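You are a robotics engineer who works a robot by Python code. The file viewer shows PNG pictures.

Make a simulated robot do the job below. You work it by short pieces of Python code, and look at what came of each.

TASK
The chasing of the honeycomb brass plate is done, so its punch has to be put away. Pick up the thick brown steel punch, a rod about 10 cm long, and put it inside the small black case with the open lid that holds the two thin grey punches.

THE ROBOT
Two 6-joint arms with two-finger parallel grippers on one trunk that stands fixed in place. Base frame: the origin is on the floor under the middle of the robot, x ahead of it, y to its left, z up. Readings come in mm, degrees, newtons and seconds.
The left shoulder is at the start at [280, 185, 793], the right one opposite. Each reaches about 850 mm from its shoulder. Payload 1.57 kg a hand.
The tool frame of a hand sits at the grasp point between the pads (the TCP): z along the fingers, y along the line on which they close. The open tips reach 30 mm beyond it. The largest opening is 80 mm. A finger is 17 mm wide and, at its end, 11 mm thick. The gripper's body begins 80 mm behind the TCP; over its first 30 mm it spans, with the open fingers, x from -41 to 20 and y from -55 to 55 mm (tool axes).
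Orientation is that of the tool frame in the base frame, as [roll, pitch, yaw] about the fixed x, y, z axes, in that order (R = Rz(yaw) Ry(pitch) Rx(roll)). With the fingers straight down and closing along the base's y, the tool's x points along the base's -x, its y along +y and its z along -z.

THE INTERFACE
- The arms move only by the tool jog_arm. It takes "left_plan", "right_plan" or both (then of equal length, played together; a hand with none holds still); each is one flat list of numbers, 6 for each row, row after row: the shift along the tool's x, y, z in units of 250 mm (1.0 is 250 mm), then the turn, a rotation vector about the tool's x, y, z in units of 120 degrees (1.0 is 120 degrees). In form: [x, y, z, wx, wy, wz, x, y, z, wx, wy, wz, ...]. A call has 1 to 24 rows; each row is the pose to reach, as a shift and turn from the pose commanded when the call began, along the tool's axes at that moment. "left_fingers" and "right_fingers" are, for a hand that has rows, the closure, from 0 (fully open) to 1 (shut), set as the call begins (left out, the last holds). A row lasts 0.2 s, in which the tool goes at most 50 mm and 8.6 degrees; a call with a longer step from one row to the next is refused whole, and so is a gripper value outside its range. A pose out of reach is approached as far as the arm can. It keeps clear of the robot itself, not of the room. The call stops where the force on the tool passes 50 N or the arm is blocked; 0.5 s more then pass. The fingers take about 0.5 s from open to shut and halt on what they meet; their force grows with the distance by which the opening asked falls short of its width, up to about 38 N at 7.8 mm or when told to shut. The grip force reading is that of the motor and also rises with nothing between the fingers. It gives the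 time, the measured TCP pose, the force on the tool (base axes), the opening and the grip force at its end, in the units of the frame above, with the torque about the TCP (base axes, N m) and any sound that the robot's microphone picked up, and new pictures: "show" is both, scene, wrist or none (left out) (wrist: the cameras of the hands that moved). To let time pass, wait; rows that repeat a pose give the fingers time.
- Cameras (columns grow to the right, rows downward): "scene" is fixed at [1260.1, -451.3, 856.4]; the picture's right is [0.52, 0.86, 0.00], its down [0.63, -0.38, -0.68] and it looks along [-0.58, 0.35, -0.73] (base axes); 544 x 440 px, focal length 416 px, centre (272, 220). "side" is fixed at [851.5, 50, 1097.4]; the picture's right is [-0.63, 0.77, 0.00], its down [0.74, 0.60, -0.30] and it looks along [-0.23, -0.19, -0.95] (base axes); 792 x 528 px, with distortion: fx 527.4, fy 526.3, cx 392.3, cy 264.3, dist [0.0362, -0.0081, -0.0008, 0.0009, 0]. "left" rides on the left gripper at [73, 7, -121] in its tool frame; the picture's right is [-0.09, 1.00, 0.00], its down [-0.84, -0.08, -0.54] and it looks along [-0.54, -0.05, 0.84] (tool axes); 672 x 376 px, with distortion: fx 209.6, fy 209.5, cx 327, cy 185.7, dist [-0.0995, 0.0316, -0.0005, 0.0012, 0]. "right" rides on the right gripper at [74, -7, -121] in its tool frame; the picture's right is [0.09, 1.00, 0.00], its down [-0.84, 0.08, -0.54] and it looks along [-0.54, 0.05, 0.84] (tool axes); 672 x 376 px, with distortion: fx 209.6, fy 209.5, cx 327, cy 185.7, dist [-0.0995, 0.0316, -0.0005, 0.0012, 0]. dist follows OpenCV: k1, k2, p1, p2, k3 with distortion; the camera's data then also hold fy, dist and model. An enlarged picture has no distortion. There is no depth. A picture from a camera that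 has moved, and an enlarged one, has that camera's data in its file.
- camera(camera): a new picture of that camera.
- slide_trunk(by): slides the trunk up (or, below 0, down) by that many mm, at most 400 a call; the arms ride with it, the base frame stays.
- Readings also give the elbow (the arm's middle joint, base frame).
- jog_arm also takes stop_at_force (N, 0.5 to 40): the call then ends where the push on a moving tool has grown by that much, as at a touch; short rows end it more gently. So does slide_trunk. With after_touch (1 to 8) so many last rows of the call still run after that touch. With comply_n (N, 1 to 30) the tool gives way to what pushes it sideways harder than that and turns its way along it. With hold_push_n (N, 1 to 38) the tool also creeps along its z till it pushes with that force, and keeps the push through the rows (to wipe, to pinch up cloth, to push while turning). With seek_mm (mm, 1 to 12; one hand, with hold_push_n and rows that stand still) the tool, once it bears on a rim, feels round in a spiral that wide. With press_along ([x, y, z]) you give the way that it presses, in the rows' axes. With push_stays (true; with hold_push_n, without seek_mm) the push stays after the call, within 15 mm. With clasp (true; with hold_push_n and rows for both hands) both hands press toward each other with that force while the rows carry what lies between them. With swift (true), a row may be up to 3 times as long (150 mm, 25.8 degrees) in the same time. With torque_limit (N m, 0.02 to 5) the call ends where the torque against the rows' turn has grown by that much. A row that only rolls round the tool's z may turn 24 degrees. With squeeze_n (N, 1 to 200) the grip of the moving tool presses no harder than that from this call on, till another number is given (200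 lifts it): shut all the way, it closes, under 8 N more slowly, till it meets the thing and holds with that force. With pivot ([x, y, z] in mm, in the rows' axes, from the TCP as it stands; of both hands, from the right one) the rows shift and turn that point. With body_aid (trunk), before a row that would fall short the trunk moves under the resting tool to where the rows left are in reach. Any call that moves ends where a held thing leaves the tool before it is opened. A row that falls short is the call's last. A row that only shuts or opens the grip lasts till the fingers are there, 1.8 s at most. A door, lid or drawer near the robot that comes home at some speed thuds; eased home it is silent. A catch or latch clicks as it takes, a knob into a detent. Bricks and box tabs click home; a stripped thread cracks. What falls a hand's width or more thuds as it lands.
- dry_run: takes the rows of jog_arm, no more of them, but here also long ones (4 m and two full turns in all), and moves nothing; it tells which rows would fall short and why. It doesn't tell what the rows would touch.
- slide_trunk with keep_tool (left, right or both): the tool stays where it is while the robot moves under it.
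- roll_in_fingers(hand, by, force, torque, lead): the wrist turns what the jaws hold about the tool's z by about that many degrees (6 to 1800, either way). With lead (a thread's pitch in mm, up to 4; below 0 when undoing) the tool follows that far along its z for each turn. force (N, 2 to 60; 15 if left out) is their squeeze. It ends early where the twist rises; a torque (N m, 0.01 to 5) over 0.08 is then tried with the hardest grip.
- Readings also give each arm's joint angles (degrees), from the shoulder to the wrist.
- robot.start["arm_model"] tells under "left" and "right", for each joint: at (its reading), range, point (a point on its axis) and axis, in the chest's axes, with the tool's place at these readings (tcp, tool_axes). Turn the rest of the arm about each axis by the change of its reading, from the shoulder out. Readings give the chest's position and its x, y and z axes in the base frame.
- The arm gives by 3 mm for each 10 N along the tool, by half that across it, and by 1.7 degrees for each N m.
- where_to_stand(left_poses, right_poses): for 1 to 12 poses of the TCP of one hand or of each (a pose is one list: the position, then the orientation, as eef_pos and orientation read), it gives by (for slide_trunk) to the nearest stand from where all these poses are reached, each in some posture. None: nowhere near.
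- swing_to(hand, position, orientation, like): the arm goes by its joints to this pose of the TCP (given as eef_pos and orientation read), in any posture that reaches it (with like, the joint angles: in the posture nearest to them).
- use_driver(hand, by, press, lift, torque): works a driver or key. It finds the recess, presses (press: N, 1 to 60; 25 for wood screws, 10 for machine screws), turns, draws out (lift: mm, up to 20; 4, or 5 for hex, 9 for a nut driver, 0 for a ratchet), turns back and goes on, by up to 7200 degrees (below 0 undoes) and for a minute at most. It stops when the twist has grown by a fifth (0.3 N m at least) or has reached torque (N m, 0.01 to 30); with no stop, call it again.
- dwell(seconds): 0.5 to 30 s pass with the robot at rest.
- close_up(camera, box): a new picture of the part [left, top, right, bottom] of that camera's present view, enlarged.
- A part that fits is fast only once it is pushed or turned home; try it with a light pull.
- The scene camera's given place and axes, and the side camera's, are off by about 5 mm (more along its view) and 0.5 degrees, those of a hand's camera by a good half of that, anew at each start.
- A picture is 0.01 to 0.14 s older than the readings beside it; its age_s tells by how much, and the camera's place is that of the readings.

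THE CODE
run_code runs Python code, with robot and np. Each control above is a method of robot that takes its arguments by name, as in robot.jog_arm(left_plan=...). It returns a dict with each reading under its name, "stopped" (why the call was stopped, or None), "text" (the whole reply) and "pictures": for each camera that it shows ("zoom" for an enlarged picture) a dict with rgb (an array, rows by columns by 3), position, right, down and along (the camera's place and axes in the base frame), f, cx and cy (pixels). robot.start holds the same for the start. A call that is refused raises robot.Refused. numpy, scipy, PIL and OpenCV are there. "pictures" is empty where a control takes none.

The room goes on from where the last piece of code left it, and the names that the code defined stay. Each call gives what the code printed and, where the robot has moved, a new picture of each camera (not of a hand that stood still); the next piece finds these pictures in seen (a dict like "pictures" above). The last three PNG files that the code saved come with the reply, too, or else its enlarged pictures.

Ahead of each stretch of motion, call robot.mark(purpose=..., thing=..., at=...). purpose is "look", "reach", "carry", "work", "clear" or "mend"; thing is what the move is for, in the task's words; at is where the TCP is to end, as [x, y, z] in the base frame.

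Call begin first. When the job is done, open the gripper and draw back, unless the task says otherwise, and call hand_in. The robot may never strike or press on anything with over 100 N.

Request:
begin()

```text
The code runs in /workdir/runs/start0.
t: 0.0
left_eef_pos: [472.6, 149.1, 412.7]
left_orientation: [179.9, -0.1, 179.9]
left_contact_force: [0.0, 0.0, 0.4]
left_torque: [0.03, -0.02, -0.03]
left_finger_gap: 79.8
left_grip_force: 0.1
left_joint angles: [-10.5, 63.5, 0.0, 145.9, 0.1, -29.4, 10.4]
left_elbow: [584.5, 129.7, 905.6]
right_eef_pos: [526.2, -331.2, 481.0]
right_orientation: [-180.0, 0.0, -180.0]
right_contact_force: [-0.4, 0.3, -0.7]
right_torque: [0.01, 0.02, 0.01]
right_finger_gap: 80.2
right_grip_force: 0.1
right_joint angles: [30.7, 45.5, 0.0, 136.1, 0.0, -1.6, -30.7]
right_elbow: [500.9, -315.2, 999.4]
trunk travel left (down, up): [-388.0, 602.0]
chest position: [280.2, -0.9, 794.2]
chest axes: [[1.0, -0.0002, -0.0001], [0.0002, 1.0, 0.0], [0.0001, 0.0, 1.0]]
at 0 s; pictures: scene, right, left, side
```

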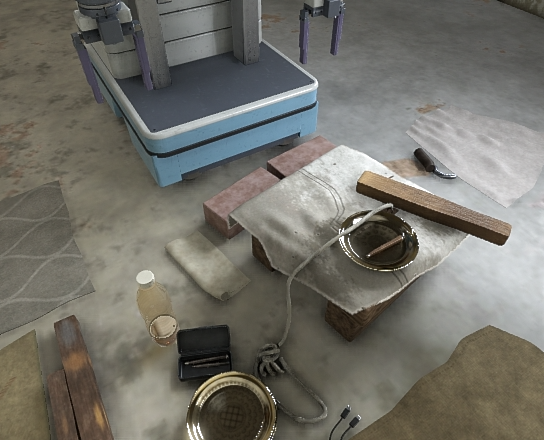

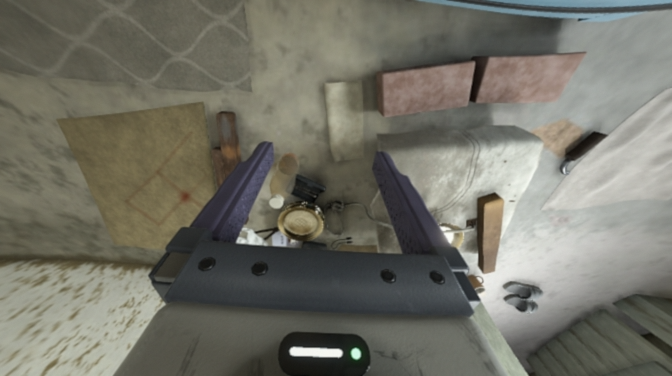

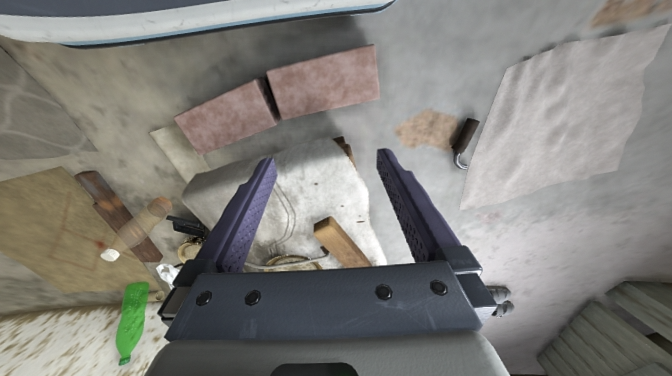

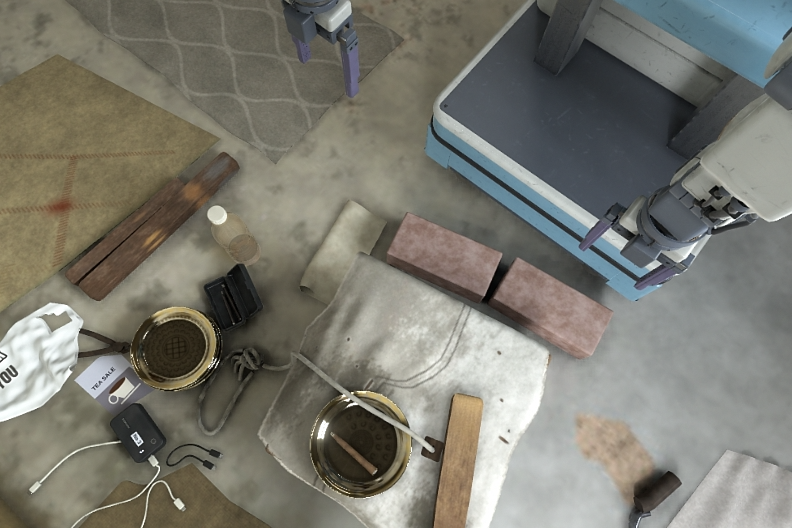

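```python
from PIL import Image
print(robot.start.keys())
print(robot.start['arm_model'])
Z={}
def cu(name,cam,box):
    r=robot.close_up(camera=cam,box=box)
    p=r['pictures']['zoom']
    Z[name]=p
    Image.fromarray(p['rgb']).save(name+'.png')
    print(name,p['rgb'].shape,{k:v for k,v in p.items() if k!='rgb'})
    return p
cu('a','scene',[330,195,430,275])
cu('b','side',[295,380,445,510])
cu('c','scene',[160,315,250,395])
```

```text
dict_keys(['stopped', 'text', 't', 'left_eef_pos', 'left_orientation', 'left_contact_force', 'left_torque', 'left_finger_gap', 'left_grip_force', 'left_joint angles', 'left_elbow', 'right_eef_pos', 'right_orientation', 'right_contact_force', 'right_torque', 'right_finger_gap', 'right_grip_force', 'right_joint angles', 'right_elbow', 'trunk travel left (down, up)', 'chest position', 'chest axes', 'pictures', 'arm_model'])
{'left': {'at': [-10.47, 63.5, 0.0, 145.93, 0.07, -29.37, 10.38], 'range': [[-112.0, 112.0], [-18.0, 155.0], [0.0, 0.0], [2.0, 147.0], [-164.0, 164.0], [-115.0, 115.0], [-172.0, 172.0]], 'point': [[-0.1, 185.0, -99.9], [-0.1, 185.0, 0.1], [86.7, 169.0, 44.1], [304.7, 128.7, 115.0], [290.0, 131.4, 16.3], [194.3, 149.1, -156.3], [194.2, 149.2, -226.3]], 'axis': [[-0.0001, 0.0, 1.0], [0.1817, 0.9833, 0.0], [0.0, 0.0, 0.0], [0.1817, 0.9833, 0.0], [0.4831, -0.0893, 0.871], [0.1807, 0.9835, 0.0006], [0.0008, -0.0007, 1.0]], 'slides': [False, False, False, False, False, False, False], 'tcp': [194.1, 149.3, -381.3], 'tool_axes': [[-1.0, 0.0005, 0.0008], [0.0005, 1.0, 0.0007], [-0.0008, 0.0007, -1.0]]}, 'right': {'at': [30.7, 45.46, 0.0, 136.11, -0.01, -1.57, -30.68], 'range': [[-112.0, 112.0], [-18.0, 155.0], [0.0, 0.0], [2.0, 147.0], [-164.0, 164.0], [-115.0, 115.0], [-172.0, 172.0]], 'point': [[-0.1, -185.0, -99.9], [-0.1,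 -185.0, 0.1], [60.3, -220.8, 69.3], [222.7, -317.2, 205.3], [251.0, -334.1, 111.1], [246.4, -331.3, -86.9], [246.4, -331.3, -156.9]], 'axis': [[0.0001, 0.0, -1.0], [0.5105, 0.8599, 0.0], [0.0, 0.0, 0.0], [0.5105, 0.8599, 0.0], [-0.0235, 0.014, -0.9996], [0.5104, 0.8599, 0.0], [0.0, 0.0, -1.0]], 'slides': [False, False, False, False, False, False, False], 'tcp': [246.4, -331.3, -311.9], 'tool_axes': [[-1.0, 0.0002, 0.0], [0.0002, 1.0, 0.0], [0.0, 0.0, -1.0]]}}
a (440, 544, 3) {'position': array([1260.1, -451.3,  856.4]), 'right': array([0.5184, 0.8552, 0.    ]), 'down': array([ 0.6275, -0.3804, -0.6794]), 'along': array([-0.581 ,  0.3522, -0.7338]), 'f': 2264.1, 'cx': -315.5, 'cy': 138.4, 'age_s': 0.051}
b (524, 792, 3) {'position': array([ 851.5,   50. , 1097.4]), 'right': array([-0.6339,  0.7734,  0.    ]), 'down': array([ 0.7371,  0.6042, -0.3028]), 'along': array([-0.2342, -0.1919, -0.9531]), 'f': 2143.0, 'cx': 486.4, 'cy': -470.4, 'age_s': 0.093}
c (440, 544, 3) {'position': array([1260.1, -451.3,  856.4]), 'right': array([0.5184, 0.8552, 0.    ]), 'down': array([ 0.6275, -0.3804, -0.6794]), 'along': array([-0.581 ,  0.3522, -0.7338]), 'f': 2289.0, 'cx': 640.5, 'cy': -522.5, 'age_s': 0.051}
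at 0 s; pictures: a.png, b.png, c.png
```

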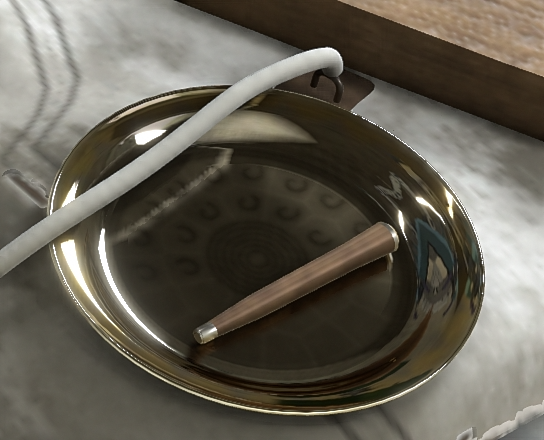

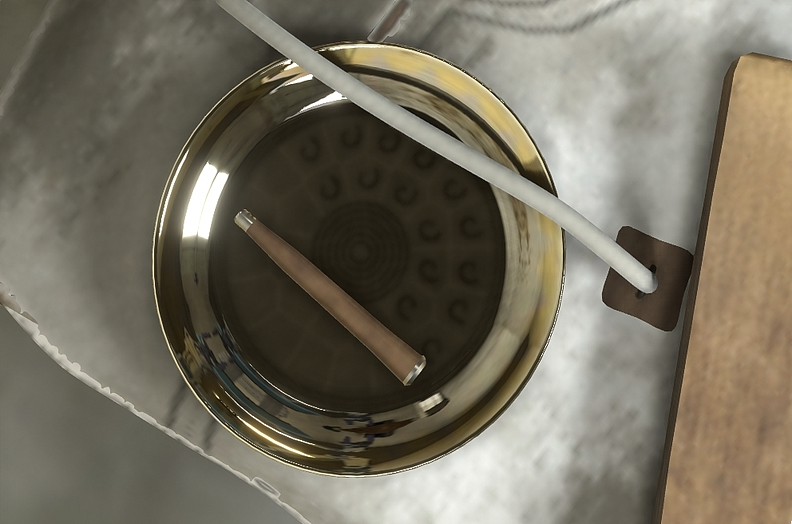

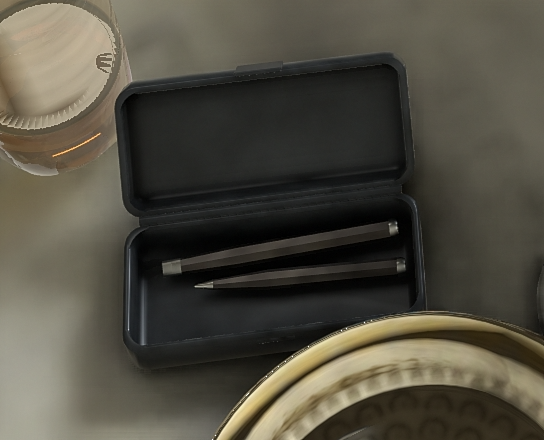

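```python
cu('d','side',[185,252,285,342])
cu('e','side',[100,180,320,410])
cu('f','scene',[110,250,340,440])
```

```text
d (524, 792, 3) {'position': array([ 851.5,   50. , 1097.4]), 'right': array([-0.6339,  0.7734,  0.    ]), 'down': array([ 0.7371,  0.6042, -0.3028]), 'along': array([-0.2342, -0.1919, -0.9531]), 'f': 3067.3, 'cx': 1307.9, 'cy': 71.3, 'age_s': 0.093}
e (524, 792, 3) {'position': array([ 851.5,   50. , 1097.4]), 'right': array([-0.6339,  0.7734,  0.    ]), 'down': array([ 0.7371,  0.6042, -0.3028]), 'along': array([-0.2342, -0.1919, -0.9531]), 'f': 1201.3, 'cx': 808.1, 'cy': 192.0, 'age_s': 0.093}
f (440, 544, 3) {'position': array([1260.1, -451.3,  856.4]), 'right': array([0.5184, 0.8552, 0.    ]), 'down': array([ 0.6275, -0.3804, -0.6794]), 'along': array([-0.581 ,  0.3522, -0.7338]), 'f': 963.8, 'cx': 380.8, 'cy': -69.5, 'age_s': 0.051}
at 0 s; pictures: d.png, e.png, f.png
```

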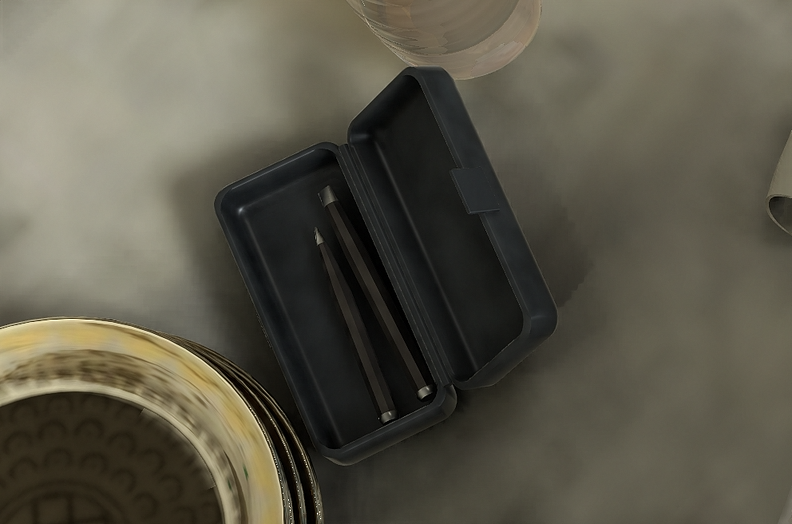

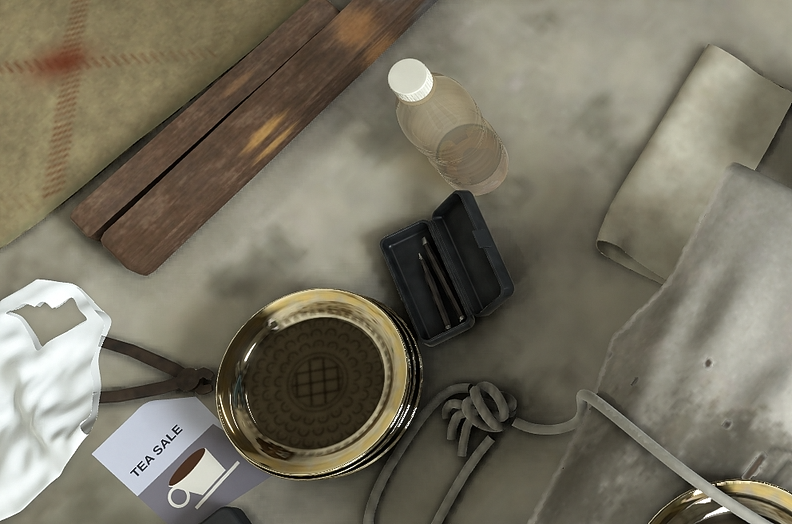

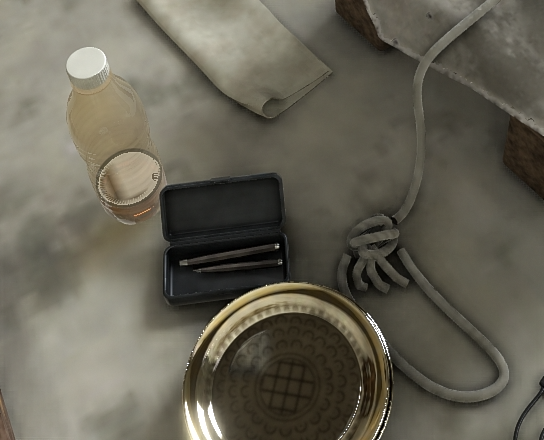

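```python
def ray(p,u,v):
    d=p['along']+p['right']*(u-p['cx'])/p['f']+p['down']*(v-p['cy'])/p['f']
    return np.array(p['position'],float),d/np.linalg.norm(d)
def tri(*obs):
    A=np.zeros((3,3));b=np.zeros(3);rs=[]
    for p,u,v in obs:
        if isinstance(p,str):p=Z[p]
        o,d=ray(p,u,v);M=np.eye(3)-np.outer(d,d);A+=M;b+=M@o;rs.append((o,M))
    x=np.linalg.solve(A,b)
    return x.round(1),[round(float(np.linalg.norm(M@(x-o))),1) for o,M in rs]
def onz(p,u,v,z):
    if isinstance(p,str):p=Z[p]
    o,d=ray(p,u,v);return (o+d*(z-o[2])/d[2]).round(1)
def proj(p,X):
    if isinstance(p,str):p=Z[p]
    d=np.array(X)-p['position'];z=d@p['along']
    return np.array([p['cx']+p['f']*(d@p['right'])/z,p['cy']+p['f']*(d@p['down'])/z])
print('tip',tri(('a',198,337),('b',241,215)))
print('head',tri(('a',391,235),('b',415,372)))
print('thin1 tip',tri(('c',163,268),('d',324,188)))
print('thin1 head',tri(('c',397,228),('d',426,395)))
print('thin2 tip',tri(('c',195,286),('d',316,228)))
print('thin2 head',tri(('c',404,265),('d',389,420)))
print('latch',tri(('c',260,66),('d',460,190)))
print('cap',tri(('f',87,62),('e',410,77)))
print('corner front-left',tri(('c',127,346),('d',218,196)))
print('corner back-left',tri(('c',130,231),('d',335,143)))
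print('corner back-right',tri(('c',413,199),('d',454,400)))
print('lid top left',tri(('c',121,88),('d',412,69)))
print('lid top right',tri(('c',400,58),('d',530,332)))
print('hook',tri(('a',335,58),('b',648,284)))
```

```text
tip (array([917. , -23.8, 193. ]), [2.1, 2.1])
head (array([918.3,  68.4, 196.3]), [2.9, 2.9])
thin1 tip (array([ 849.4, -415.6,   17.3]), [1.6, 1.6])
thin1 head (array([ 881.1, -332.8,   17.6]), [1.9, 1.9])
thin2 tip (array([ 861.8, -407.9,   16.2]), [1.4, 1.4])
thin2 head (array([ 895.8, -337. ,   17.4]), [1.6, 1.6])
latch (array([ 820.5, -355.5,   70. ]), [2.1, 2.1])
cap (array([ 764. , -422.6,  231.1]), [1.9, 1.9])
corner front-left (array([ 875.6, -438.7,   28.1]), [1.2, 1.2])
corner back-left (array([ 834.6, -420.7,   26.9]), [1.2, 1.2])
corner back-right (array([ 875.9, -322.6,   21.5]), [1.7, 1.7])
lid top left (array([ 798.5, -403. ,   63.1]), [1.2, 1.2])
lid top right (array([ 840.7, -306.1,   60.1]), [0.9, 0.9])
hook (array([833.9, 118.8, 193.2]), [2.1, 2.1])
at 0 s; pictures: none, as the robot has not moved
```

```python
cu('g','scene',[50,0,190,113])
cu('h','side',[255,0,405,110])
cu('i','side',[560,150,760,300])
```

```text
g (440, 544, 3) {'position': array([1260.1, -451.3,  856.4]), 'right': array([0.5184, 0.8552, 0.    ]), 'down': array([ 0.6275, -0.3804, -0.6794]), 'along': array([-0.581 ,  0.3522, -0.7338]), 'f': 1617.2, 'cx': 862.6, 'cy': 854.9, 'age_s': 0.051}
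h (524, 792, 3) {'position': array([ 851.5,   50. , 1097.4]), 'right': array([-0.6339,  0.7734,  0.    ]), 'down': array([ 0.7371,  0.6042, -0.3028]), 'along': array([-0.2342, -0.1919, -0.9531]), 'f': 2544.7, 'cx': 695.2, 'cy': 1265.6, 'age_s': 0.093}
i (524, 792, 3) {'position': array([ 851.5,   50. , 1097.4]), 'right': array([-0.6339,  0.7734,  0.    ]), 'down': array([ 0.7371,  0.6042, -0.3028]), 'along': array([-0.2342, -0.1919, -0.9531]), 'f': 1847.7, 'cx': -529.2, 'cy': 398.6, 'age_s': 0.093}
at 0 s; pictures: g.png, h.png, i.png
```

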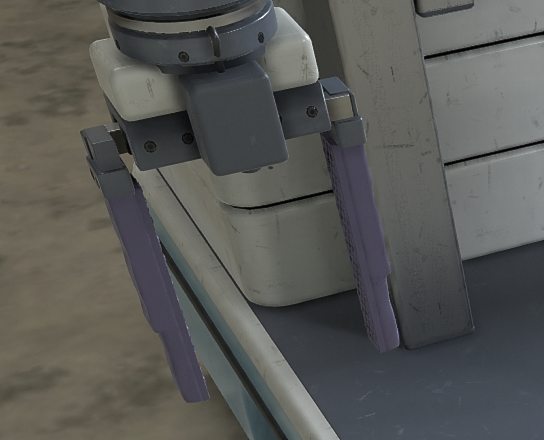

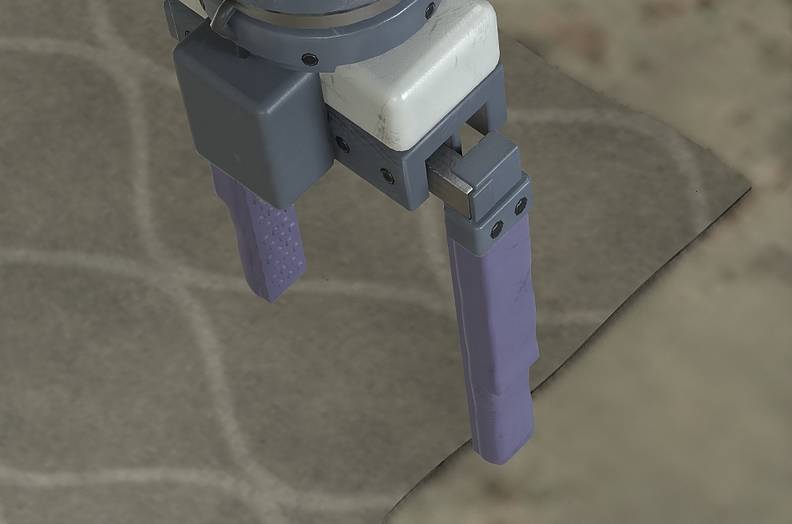

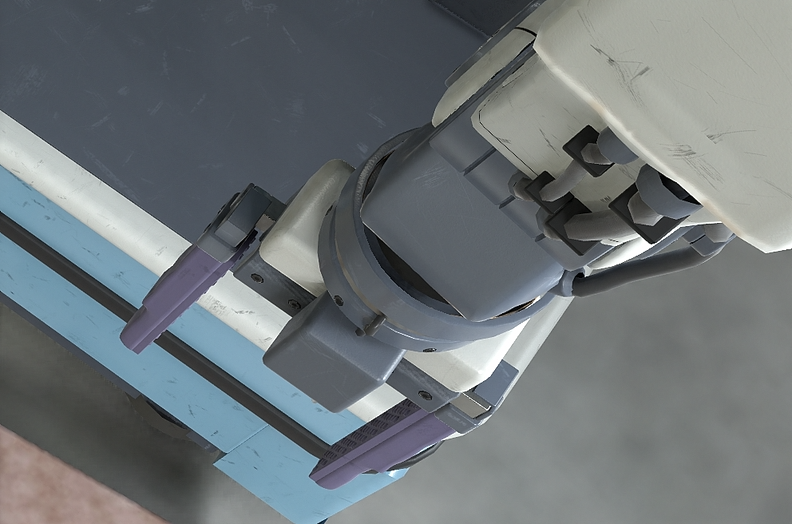

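```python
cu('j','right',[235,135,405,245])
cu('k','left',[85,170,265,275])
cu('l','scene',[280,0,370,72])
```

```text
j (378, 672, 3) {'position': array([ 452.1, -339.4,  601.3]), 'right': array([-0.0906,  0.9959,  0.    ]), 'down': array([0.837 , 0.0762, 0.5419]), 'along': array([ 0.5397,  0.0492, -0.8404]), 'f': 699.7, 'cx': 361.2, 'cy': 173.7, 'age_s': 0.043}
k (378, 672, 3) {'position': array([401.5, 156.6, 531.7]), 'right': array([9.250e-02, 9.957e-01, 7.000e-04]), 'down': array([ 0.8376, -0.0782,  0.5407]), 'along': array([ 0.5385, -0.0494, -0.8411]), 'f': 692.6, 'cx': 875.7, 'cy': 55.7, 'age_s': 0.042}
l (440, 544, 3) {'position': array([1260.1, -451.3,  856.4]), 'right': array([0.5184, 0.8552, 0.    ]), 'down': array([ 0.6275, -0.3804, -0.6794]), 'along': array([-0.581 ,  0.3522, -0.7338]), 'f': 2515.6, 'cx': -48.4, 'cy': 1329.8, 'age_s': 0.051}
at 0 s; pictures: j.png, k.png, l.png
```

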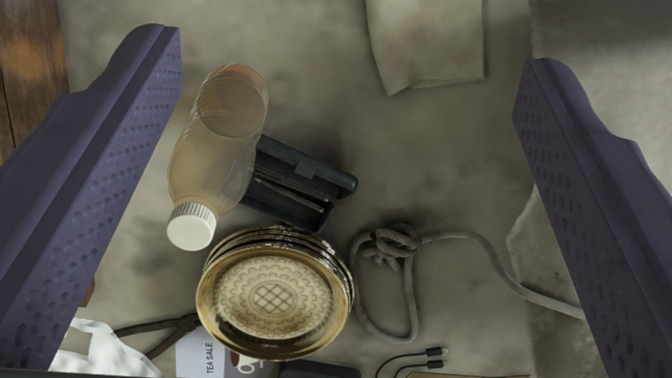

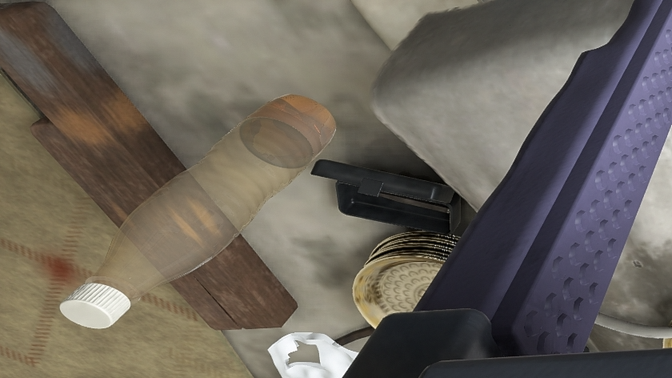

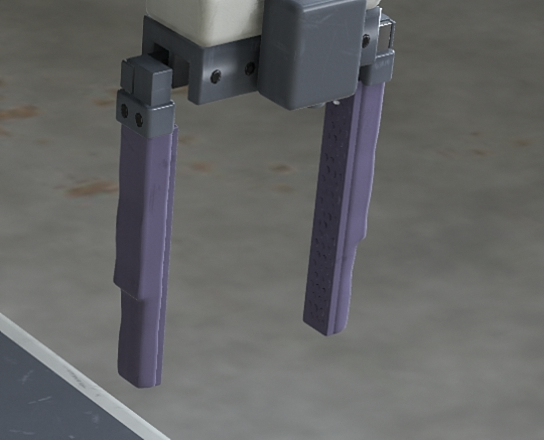

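```python
import cv2
from scipy.spatial.transform import Rotation as Rot
def pose(r,h='right'):
    return np.array(r[h+'_eef_pos'],float),Rot.from_euler('xyz',r[h+'_orientation'],degrees=True).as_matrix()
def tips(r,h):
    P,R=pose(r,h);g=r[h+'_finger_gap']/2
    return [[P+R@np.array([x,s*y,30]) for x,y in [(-8.5,g),(8.5,g),(8.5,g+11),(-8.5,g+11)]] for s in (-1,1)]
def crop(p,c,half=50,sc=4,polys=(),cam=None):
    if isinstance(p,str):p=Z[p]
    cam=cam or p
    x0,y0=int(c[0]-half),int(c[1]-half)
    M=np.array([[sc,0,-x0*sc],[0,sc,-y0*sc]],float)
    im=cv2.warpAffine(p['rgb'],M,(2*half*sc,2*half*sc),flags=cv2.INTER_CUBIC)
    for pl in polys:
        q=np.array([(proj(cam,X)-[x0,y0])*sc for X in pl])
        cv2.polylines(im,[q.round().astype(np.int32)],True,(255,255,0),1)
    cv2.putText(im,f'{x0},{y0} x{sc}',(3,14),0,0.45,(255,0,0),1)
    return im
S=robot.start
rows=[]
for n,h in [('g','right'),('l','left'),('h','right'),('i','left')]:
    rows.append(np.hstack([crop(n,proj(n,np.mean(t,0)),40,4,[t]) for t in tips(S,h)]))
Image.fromarray(np.vstack([np.hstack(rows[:2]),np.hstack(rows[2:])])).save('o.png')
Image.fromarray(np.hstack([crop('j',proj('j',np.mean(t,0)),60,4,[t]) for t in tips(S,'right')])).save('o2.png')
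```

```text
at 0 s; pictures: o.png, o2.png
```

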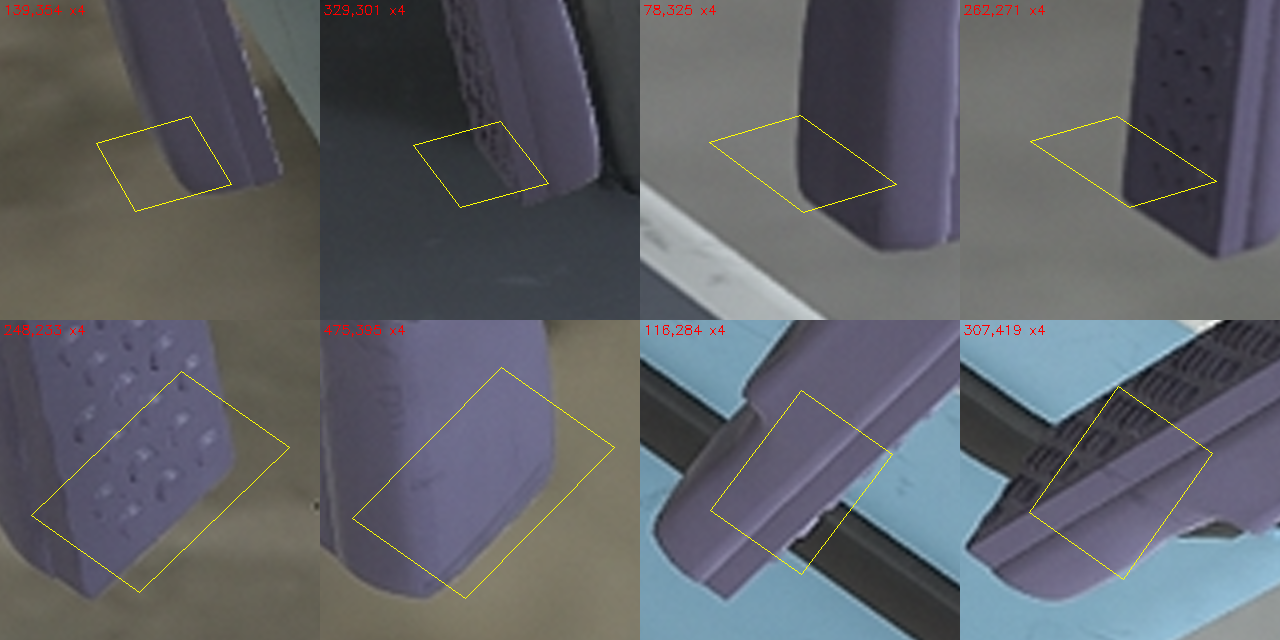

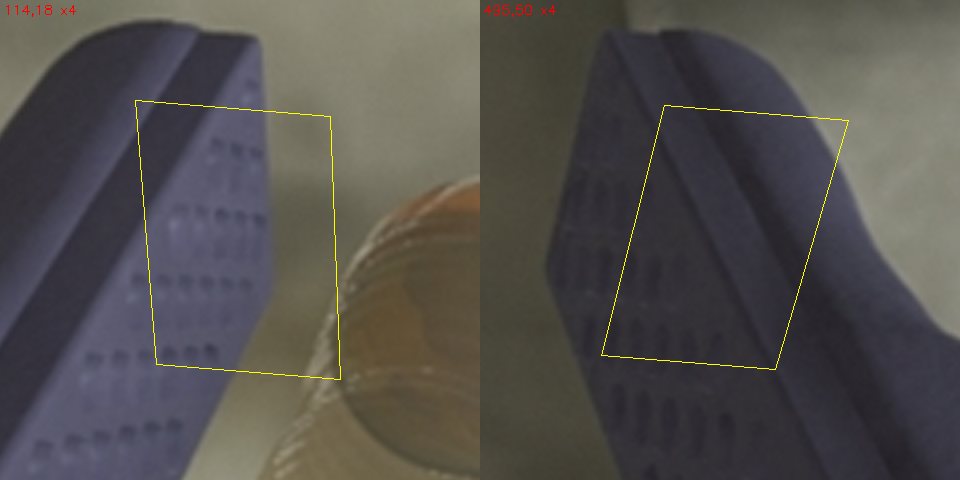

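```python
from scipy.optimize import least_squares
CAM={**{n:'scene' for n in 'acfgl'},**{n:'side' for n in 'bdehi'},'j':'right','k':'left'}
names=['scene','side','right','left']
def corr(n,th):
    p=Z[n];t=th[6*names.index(CAM[n]):][:6]
    B=np.array([p['right'],p['down'],p['along']]).T
    B2=B@Rot.from_rotvec(np.radians(t[3:])).as_matrix()
    return {**p,'position':np.array(p['position'])+B@t[:3],'right':B2[:,0],'down':B2[:,1],'along':B2[:,2]}
known=[]
def addk(n,h,si,ci,uv,half=40,r=S):
    t=tips(r,h)[si];c=proj(n,np.mean(t,0));o=np.array([int(c[0]-half),int(c[1]-half)])
    known.append((n,t[ci],o+np.array(uv)/4))
addk('g','right',0,0,(283,180));addk('g','right',1,0,(203,206));addk('g','right',1,1,(156,143))
addk('l','left',1,0,(260,259));addk('l','left',1,1,(163,195))
addk('h','right',0,0,(92,281));addk('h','right',0,1,(238,144))
addk('i','left',0,0,(86,281));addk('i','left',1,0,(6,228))
addk('j','right',0,1,(261,34),60);addk('j','right',0,0,(273,295),60);addk('j','right',1,1,(127,28),60);addk('j','right',1,0,(65,277),60)
ties={'tip':[('a',198,337),('b',241,215)],'head':[('a',391,235),('b',415,372)],
't1t':[('c',163,268),('d',324,188)],'t1h':[('c',397,228),('d',426,395)],'t2t':[('c',195,286),('d',316,228)],'t2h':[('c',404,265),('d',389,420)],
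'cap':[('f',87,62),('e',409,76),('j',189,233),('k',86,314)],
'dishc':[('a',254,260),('b',361,251)],
'stackc':[('f',290,385),('e',318,382),('j',272,297)],
'cloth':[('f',332,72),('j',485,78)]}
def BA():
    keys=[k for k in ties]
    X0=np.concatenate([tri(*ties[k])[0] for k in keys])
    def res(x):
        th=x[:24];out=[]
        for i,c in enumerate(names):
            s=np.array([5,5,8,.5,.5,.5])*(1 if i<2 else .6)
            out+=list(th[6*i:6*i+6]/s)
        C={n:corr(n,th) for n in CAM}
        def e(n,X,uv,sg):
            c=C[n];d=(X-c['position'])@c['along']
            return list((proj(c,X)-uv)*d/c['f']/sg(d,n))
        for n,X,uv in known: out+=e(n,X,uv,lambda d,n:.6 if CAM[n] in('scene','side') else .4)
        for i,k in enumerate(keys):
            for n,u,v in ties[k]: out+=e(n,x[24+3*i:27+3*i],np.array([u,v]),lambda d,n:max(.6,1.2*d/Z[n]['f']))
        return np.array(out)
    s=least_squares(res,np.concatenate([np.zeros(24),X0]))
    print(s.x[:24].reshape(4,6).round(2),'cost',s.cost,'max',abs(s.fun).max())
    cov=np.linalg.inv(s.jac.T@s.jac);sd=np.sqrt(np.diag(cov))
    P={k:s.x[24+3*i:27+3*i] for i,k in enumerate(keys)}
    for i,k in enumerate(keys):print(k,P[k].round(1),sd[24+3*i:27+3*i].round(1))
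    return s.x[:24],P
TH,PT=BA()
def T(*obs): return tri(*[(corr(n,TH),u,v) for n,u,v in obs])
print('front-left',T(('c',127,346),('d',218,196)))
print('back-left',T(('c',130,231),('d',335,143)))
print('lid top left',T(('c',121,88),('d',412,69)))
print('lid top right',T(('c',400,58),('d',530,332)))
```

```text
[[-5.05  1.62  2.55  0.31 -0.02 -0.53]
 [ 1.67  1.99 -0.55  0.25  0.32 -0.39]
 [ 2.8   3.81  1.08 -0.27  0.31 -0.17]
 [ 0.1   0.2   0.1  -0.02  0.01 -0.02]] cost 14.296056442862547 max 1.7838753489749524
tip [909.  -20.  188.7] [1.1 0.8 1.9]
head [909.8  72.6 193.3] [1.1 0.9 2. ]
t1t [ 842.5 -414.5    8. ] [1.7 0.8 2.5]
t1h [ 873.9 -330.7    8.8] [1.6 0.8 2.2]
t2t [ 854.9 -406.5    6.9] [1.7 0.8 2.4]
t2h [ 888.7 -334.8    8.5] [1.6 0.8 2.2]
cap [ 758.4 -423.5  225.7] [1.1 0.7 1.4]
dishc [888.6  25.9 184.4] [1.1 0.8 1.9]
stackc [ 995.  -379.7   33.5] [1.7 0.9 2.5]
cloth [ 726.4 -192.3    2.9] [1.7 1.3 2.6]
front-left (array([ 868.9, -437.6,   18.6]), [0.4, 0.4])
back-left (array([ 827.5, -419.7,   17.6]), [0.4, 0.4])
lid top left (array([ 791.3, -402.3,   54.4]), [0.5, 0.5])
lid top right (array([ 833.2, -304.3,   52. ]), [0.9, 0.9])
at 0 s; pictures: none, as the robot has not moved
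```

```python
def topdown(p,c,ang,z,w=80,h=50,sc=5,gamma=1.0,grid=10):
    # image right = u (direction ang), image down = v (u turned by -90 deg)
    u=np.array([np.cos(np.radians(ang)),np.sin(np.radians(ang)),0]);v=np.array([u[1],-u[0],0])
    U,V=np.meshgrid(np.arange(-w*sc,w*sc)/sc,np.arange(-h*sc,h*sc)/sc)
    X=np.array([c[0],c[1],z])+U[...,None]*u+V[...,None]*v-p['position']
    d=X@p['along']
    im=cv2.remap(p['rgb'],(p['cx']+p['f']*(X@p['right'])/d).astype('f4'),(p['cy']+p['f']*(X@p['down'])/d).astype('f4'),cv2.INTER_CUBIC)
    im=(255*(im/255.)**gamma).astype('u1').copy()
    for a in range(-(w//grid)*grid,w+1,grid):
        cv2.putText(im,str(a),((a+w)*sc-8,12),0,.38,(255,255,0),1)
        for b in range(-(h//grid)*grid,h+1,grid):
            cv2.circle(im,((a+w)*sc,(b+h)*sc),1,(255,0,0) if a==0 or b==0 else (255,255,0),-1)
    for b in range(-(h//grid)*grid,h+1,grid): cv2.putText(im,str(b),(2,(b+h)*sc+4),0,.38,(255,255,0),1)
    return im
cc=(869,-378);ca=66.9
Image.fromarray(np.vstack([topdown(corr(n,TH),cc,ca,20,80,45,6,.5) for n in 'cd'])).save('o.png')
Image.fromarray(np.vstack([topdown(corr(n,TH),(909.4,26.3),89.5,191,80,45,6,.7) for n in 'ab'])).save('o2.png')
```

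```text
at 0 s; pictures: o.png, o2.png
```

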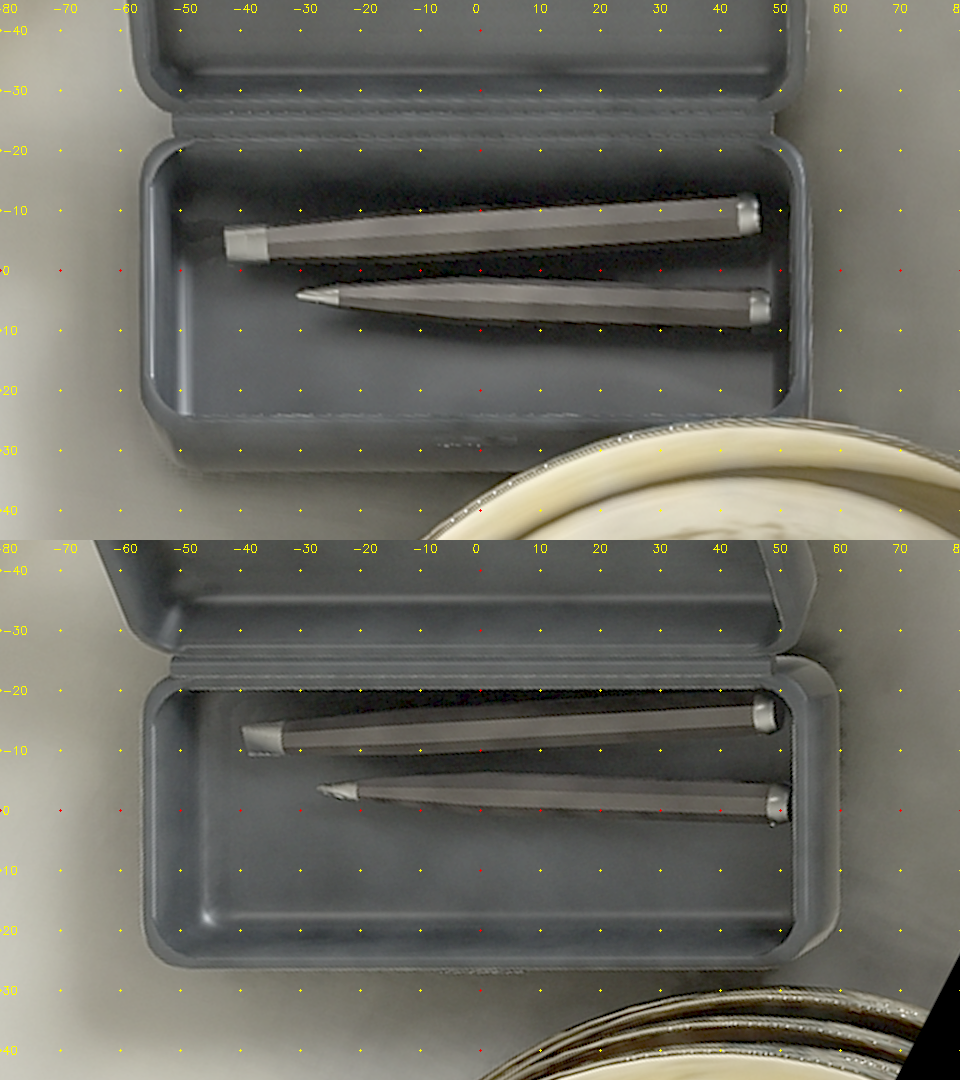

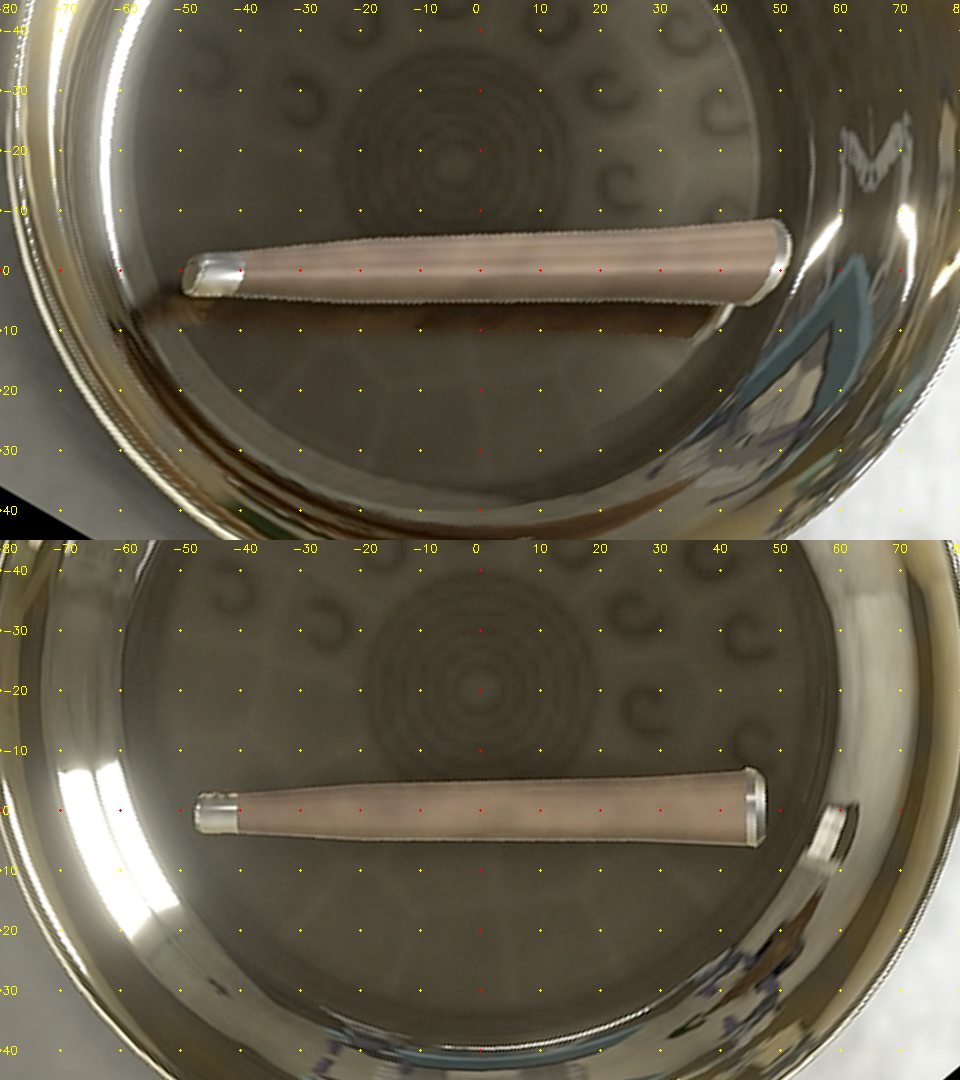

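```python
def grip_R(az,a,t):
    # az: azimuth of tip->head (= tool x side). a: lean of fingers toward the head. t: roll about punch axis (fingers toward az-90)
    u=np.array([np.cos(np.radians(az)),np.sin(np.radians(az)),0]);v=np.array([u[1],-u[0],0])
    a,t=np.radians([a,t]);d=np.array([0,0,-1.])*np.cos(t)+v*np.sin(t)
    z=d*np.cos(a)+u*np.sin(a);x=u*np.cos(a)-d*np.sin(a)
    return np.array([x,np.cross(z,x),z]).T
def p6(P,R): return [float(x) for x in list(P)+list(Rot.from_matrix(R).as_euler('xyz',degrees=True))]
G=np.array([909.5,32.5,190]);uC=np.array([np.cos(np.radians(ca)),np.sin(np.radians(ca)),0]);vC=np.array([uC[1],-uC[0],0])
Cc=np.array([869,-378,0.])-1.3*uC
sh=np.array([280.2,-186,406.])
for a,t in [(15,6),(15,8),(20,4),(20,5),(20,6),(20,7),(20,8),(25,4),(25,5),(25,6),(25,7)]:
    R=grip_R(89.5,a,t);P=G-27*R[:,2]
    r=robot.where_to_stand(right_poses=[p6(P,R)])
    print('pick',a,t,np.linalg.norm(P-225*R[:,2]-sh).round(),r['text'][:150])
for a,t in [(20,8),(20,9),(20,10),(20,12),(25,11),(25,13)]:
    R=grip_R(ca-180,a,-t);P=Cc-6*uC+5*vC+[0,0,16]-27*R[:,2]
    r=robot.where_to_stand(right_poses=[p6(P,R)])
    print('place',a,t,np.linalg.norm(P-225*R[:,2]-sh).round(),r['text'][:150])
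```

```text
pick 15 6 623.0 by: None
pick 15 8 615.0 by: None
pick 20 4 627.0 by: None
pick 20 5 622.0 by: None
pick 20 6 618.0 by: None
pick 20 7 614.0 by: None
pick 20 8 610.0 by: None
pick 25 4 623.0 by: None
pick 25 5 619.0 by: None
pick 25 6 615.0 by: None
pick 25 7 611.0 by: None
place 20 8 624.0 by: None
place 20 9 620.0 by: None
place 20 10 616.0 by: None
place 20 12 609.0 by: None
place 25 11 621.0 by: None
place 25 13 614.0 by: None
at 0 s; pictures: scene, side
```

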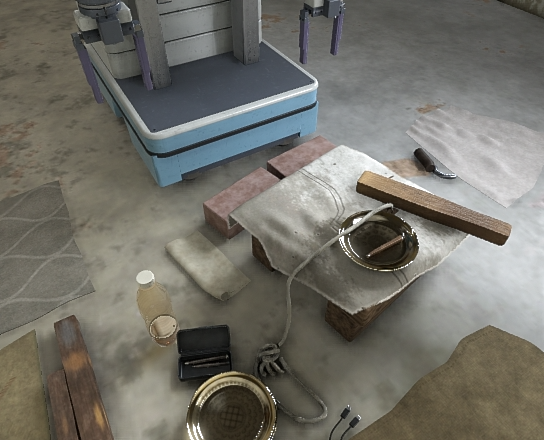

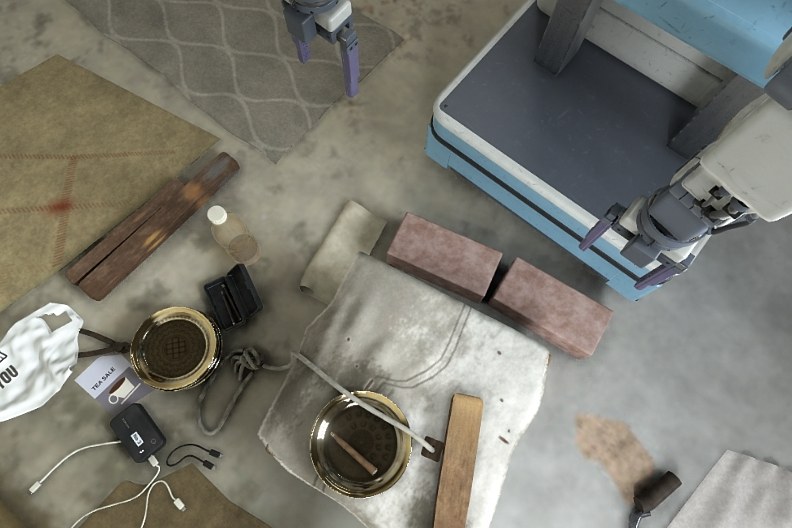

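```python
for a,t in [(20,9),(20,10),(20,12),(20,14),(20,16),(20,20),(0,15),(0,20),(0,25),(30,8),(30,10),(30,12),(35,10)]:
    R=grip_R(89.5,a,t);P=G-27*R[:,2]
    r=robot.where_to_stand(right_poses=[p6(P,R)])
    print('pick',a,t,np.linalg.norm(P-225*R[:,2]-sh).round(),r['text'][:150])
for a,t in [(20,14),(20,16),(20,18),(20,22),(20,26)]:
    R=grip_R(ca-180,a,-t);P=Cc-6*uC+5*vC+[0,0,16]-27*R[:,2]
    r=robot.where_to_stand(right_poses=[p6(P,R)])
    print('place',a,t,np.linalg.norm(P-225*R[:,2]-sh).round(),r['text'][:150])
def rows_for(P0,R0,poses):
    out=[]
    for P,R in poses:
        out+=list(R0.T@(P-P0)/250)+list(Rot.from_matrix(R0.T@R).as_rotvec(degrees=True)/120)
    return [float(x) for x in out]
P0,R0=pose(S)
for a,t in [(20,4),(20,6),(20,8),(20,10),(20,12)]:
    R=grip_R(89.5,a,t);P=G-27*R[:,2]+[0,0,380]
    print(a,t,robot.dry_run(right_plan=rows_for(P0,R0,[(P,R)]))['text'])
```

```text
pick 20 9 606.0 by: None
pick 20 10 602.0 by: None
pick 20 12 595.0 by: None
pick 20 14 587.0 by: -300.0
pick 20 16 579.0 by: -300.0
pick 20 20 564.0 by: -300.0
pick 0 15 606.0 by: None
pick 0 20 586.0 by: -300.0
pick 0 25 567.0 by: -300.0
pick 30 8 605.0 by: None
pick 30 10 598.0 by: None
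pick 30 12 590.0 by: None
pick 35 10 597.0 by: None
place 20 14 602.0 by: None
place 20 16 595.0 by: None
place 20 18 588.0 by: None
place 20 22 575.0 by: None
place 20 26 564.0 by: None
20 4 every row is in reach
20 6 every row is in reach
20 8 every row is in reach
20 10 every row is in reach
20 12 right hand would fall short: row 1 (row 1: the arm can't take that pose from this posture; short by 523.0 mm and 90.0 degrees; another posture of the arm reaches the last pose; with body_aid the robot looks for a place from which the rows are in reach)
at 0 s; pictures: scene, side
```

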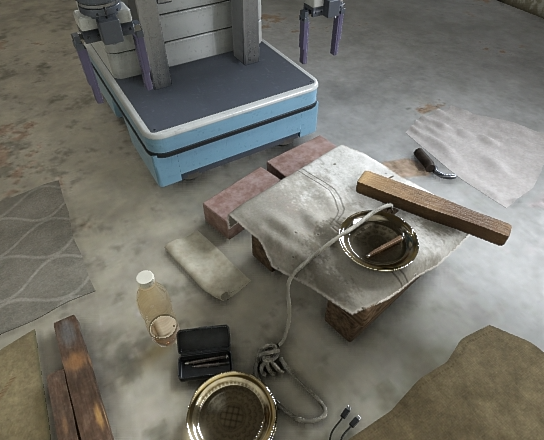

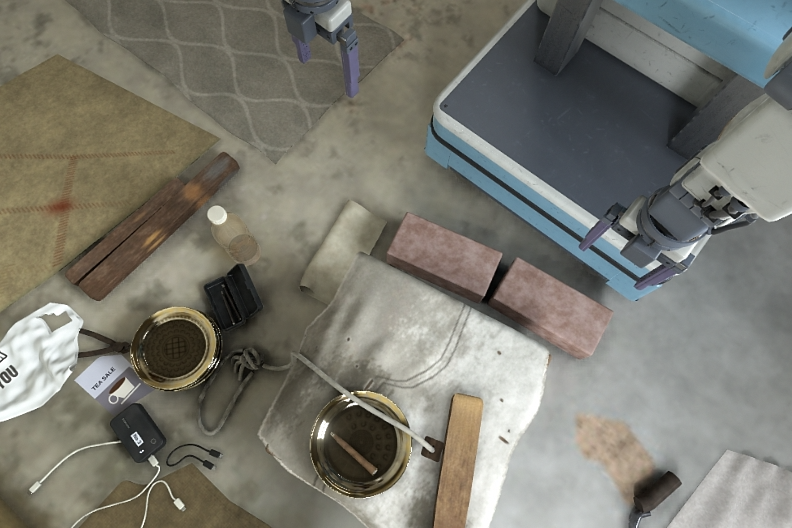

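```python
AM=S['arm_model']
def fk(q,h='right',full=False):
    m=AM[h];R=np.eye(3);t=np.zeros(3);pts=[]
    for i in range(7):
        ax=np.array(m['axis'][i]);p=np.array(m['point'][i]);pts.append(R@p+t)
        if np.linalg.norm(ax)<.5: continue
        Ri=Rot.from_rotvec(ax/np.linalg.norm(ax)*np.radians(q[i]-m['at'][i])).as_matrix()
        t=t+R@(p-Ri@p);R=R@Ri
    P=R@np.array(m['tcp'])+t;Rt=R@np.array(m['tool_axes']).T
    return (P,Rt,pts) if full else (P,Rt)
def ik(P,R,q0,chest,h='right'):
    idx=[0,1,3,4,5,6];rg=np.array(AM[h]['range'])[idx].copy();rg[2,0]=13.5
    def f(x):
        q=np.zeros(7);q[idx]=x;p,r=fk(q,h)
        return np.r_[p+chest-P,200*Rot.from_matrix(R.T@r).as_rotvec()]
    s=least_squares(f,np.clip(np.array(q0)[idx],rg[:,0]+.01,rg[:,1]-.01),bounds=(rg[:,0],rg[:,1]))
    q=np.zeros(7);q[idx]=s.x;return q,np.linalg.norm(s.fun)
from scipy.spatial.transform import Slerp
def lin(A,B,n):
    sl=Slerp([0,1],Rot.from_matrix([A[1],B[1]]))
    return [(A[0]+(B[0]-A[0])*s,sl(s).as_matrix()) for s in np.arange(1,n+1)/n]
chest0=np.array(S['chest position']);ch=chest0-[0,0,380]
up=np.array([0,0,380.])
for a,t in [(20,0),(20,2),(20,3),(20,4),(20,7),(20,8),(25,7)]:
    R=grip_R(89.5,a,t);P=G-27*R[:,2]
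    q,e=ik(P,R,[-10,60,0,50,0,60,-80],ch)
    print(a,t,q.round(),round(e,1),robot.dry_run(right_plan=rows_for(P0,R0,lin((P0,R0),(P+up,R),12)))['text'])
for a,t in [(20,4),(20,6),(20,8),(20,10),(20,12),(20,14),(25,14)]:
    R=grip_R(ca-180,a,-t);P=Cc-6*uC+5*vC+[0,0,16]-27*R[:,2]
    q,e=ik(P,R,[10,60,0,50,0,60,80],ch)
    print(a,t,q.round(),round(e,1),robot.dry_run(right_plan=rows_for(P0,R0,lin((P0,R0),(P+up,R),12)))['text'])
```

```text
20 0 [ -12.   83.    0.   14. -160.  -77.  -80.] 12.3 right hand would fall short: row 12 (row 12: the arm is stretched; short by 26.0 mm and 4.0 degrees; no clear posture reaches the last pose from here; it does with the tool turned by [21.0, -20.0, -7.0] degrees about the base axes; with body_aid the robot looks for a place from which the rows are in reach)
20 2 [ -12.   83.    0.   14. -160.  -77.  -81.] 7.0 right hand would fall short: row 12 (row 12: the arm is stretched; short by 14.0 mm and 2.0 degrees; no clear posture reaches the last pose from here; it does with the tool turned by [0.0, -14.0, -5.0] degrees about the base axes; with body_aid the robot looks for a place from which the rows are in reach)
20 3 [ -12.   83.    0.   14. -161.  -76.  -81.] 4.3 right hand would fall short: row 12 (row 12: the arm is stretched; short by 8.0 mm and 1.0 degrees; no clear posture reaches the last pose from here; it does with the tool turned by [0.0, -14.0, -5.0] degrees about the base axes; with body_aid the robot looks for a place from which the rows are in reach)
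20 4 [ -12.   83.    0.   14. -161.  -76.  -81.] 1.6 right hand would fall short: row 12 (row 12: the arm is stretched; short by 3.0 mm and 0.0 degrees; no clear posture reaches the last pose from here; it does with the tool turned by [11.0, -10.0, -3.0] degrees about the base axes; with body_aid the robot looks for a place from which the rows are in reach)
20 7 [ -12.   73.    0.   33. -160.  -63.  -86.] 0.0 every row is in reach
20 8 [ -13.   72.    0.   37. -160.  -60.  -87.] 0.0 every row is in reach
25 7 [ -11.   73.    0.   37. -153.  -62.  -91.] 0.0 every row is in reach
20 4 [ 11.  99.   0.  14. -22.  68. -69.] 11.4 right hand would fall short: row 1, 2, 3, 4, 5, 6, 7, 8, 9, 10, 11, 12 (row 1: the arm can't take that pose from this posture; short by 25.0 mm and 5.0 degrees; the last pose is in reach with the trunk moved by -100.0 mm; with body_aid the robot looks for a place from which the rows are in reach)
20 6 [ 11.  99.   0.  14. -23.  67. -68.] 6.3 right hand would fall short: row 1, 2, 3, 4, 5, 6, 7, 8, 9, 10, 11, 12 (row 1: the arm can't take that pose from this posture; short by 25.0 mm and 5.0 degrees; the last pose is in reach with the trunk moved by -50.0 mm; with body_aid the robot looks for a place from which the rows are in reach)
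20 8 [ 10.  99.   0.  14. -23.  66. -67.] 1.2 right hand would fall short: row 1, 2, 3, 4, 5, 6, 7, 8, 9, 10, 11, 12 (row 1: the arm can't take that pose from this posture; short by 24.0 mm and 5.0 degrees; another posture of the arm reaches the last pose; with body_aid the robot looks for a place from which the rows are in reach)
20 10 [ 10.  92.   0.  28. -26.  57. -61.] 0.0 right hand would fall short: row 1, 2, 3, 4, 5, 6, 7, 8, 9, 10, 11, 12 (row 1: the arm can't take that pose from this posture; short by 24.0 mm and 5.0 degrees; another posture of the arm reaches the last pose; with body_aid the robot looks for a place from which the rows are in reach)
20 12 [ 10.  89.   0.  36. -29.  52. -57.] 0.0 right hand would fall short: row 1, 2, 3, 4, 5, 6, 7, 8, 9, 10, 11, 12 (row 1: the arm can't take that pose from this posture; short by 24.0 mm and 5.0 degrees; another posture of the arm reaches the last pose; with body_aid the robot looks for a place from which the rows are in reach)
20 14 [ 10.  86.   0.  42. -32.  47. -53.] 0.0 right hand would fall short: row 1, 2, 3, 4, 5, 6, 7, 8, 9, 10, 11, 12 (row 1: the arm can't take that pose from this posture; short by 24.0 mm and 5.0 degrees; another posture of the arm reaches the last pose; with body_aid the robot looks for a place from which the rows are in reach)
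25 14 [  8.  91.   0.  34. -35.  54. -51.] 0.0 right hand would fall short: row 1, 2, 3, 4, 5, 6, 7, 8, 9, 10, 11, 12 (row 1: the arm can't take that pose from this posture; short by 25.0 mm and 5.0 degrees; another posture of the arm reaches the last pose; with body_aid the robot looks for a place from which the rows are in reach)
at 0 s; pictures: scene, side
```

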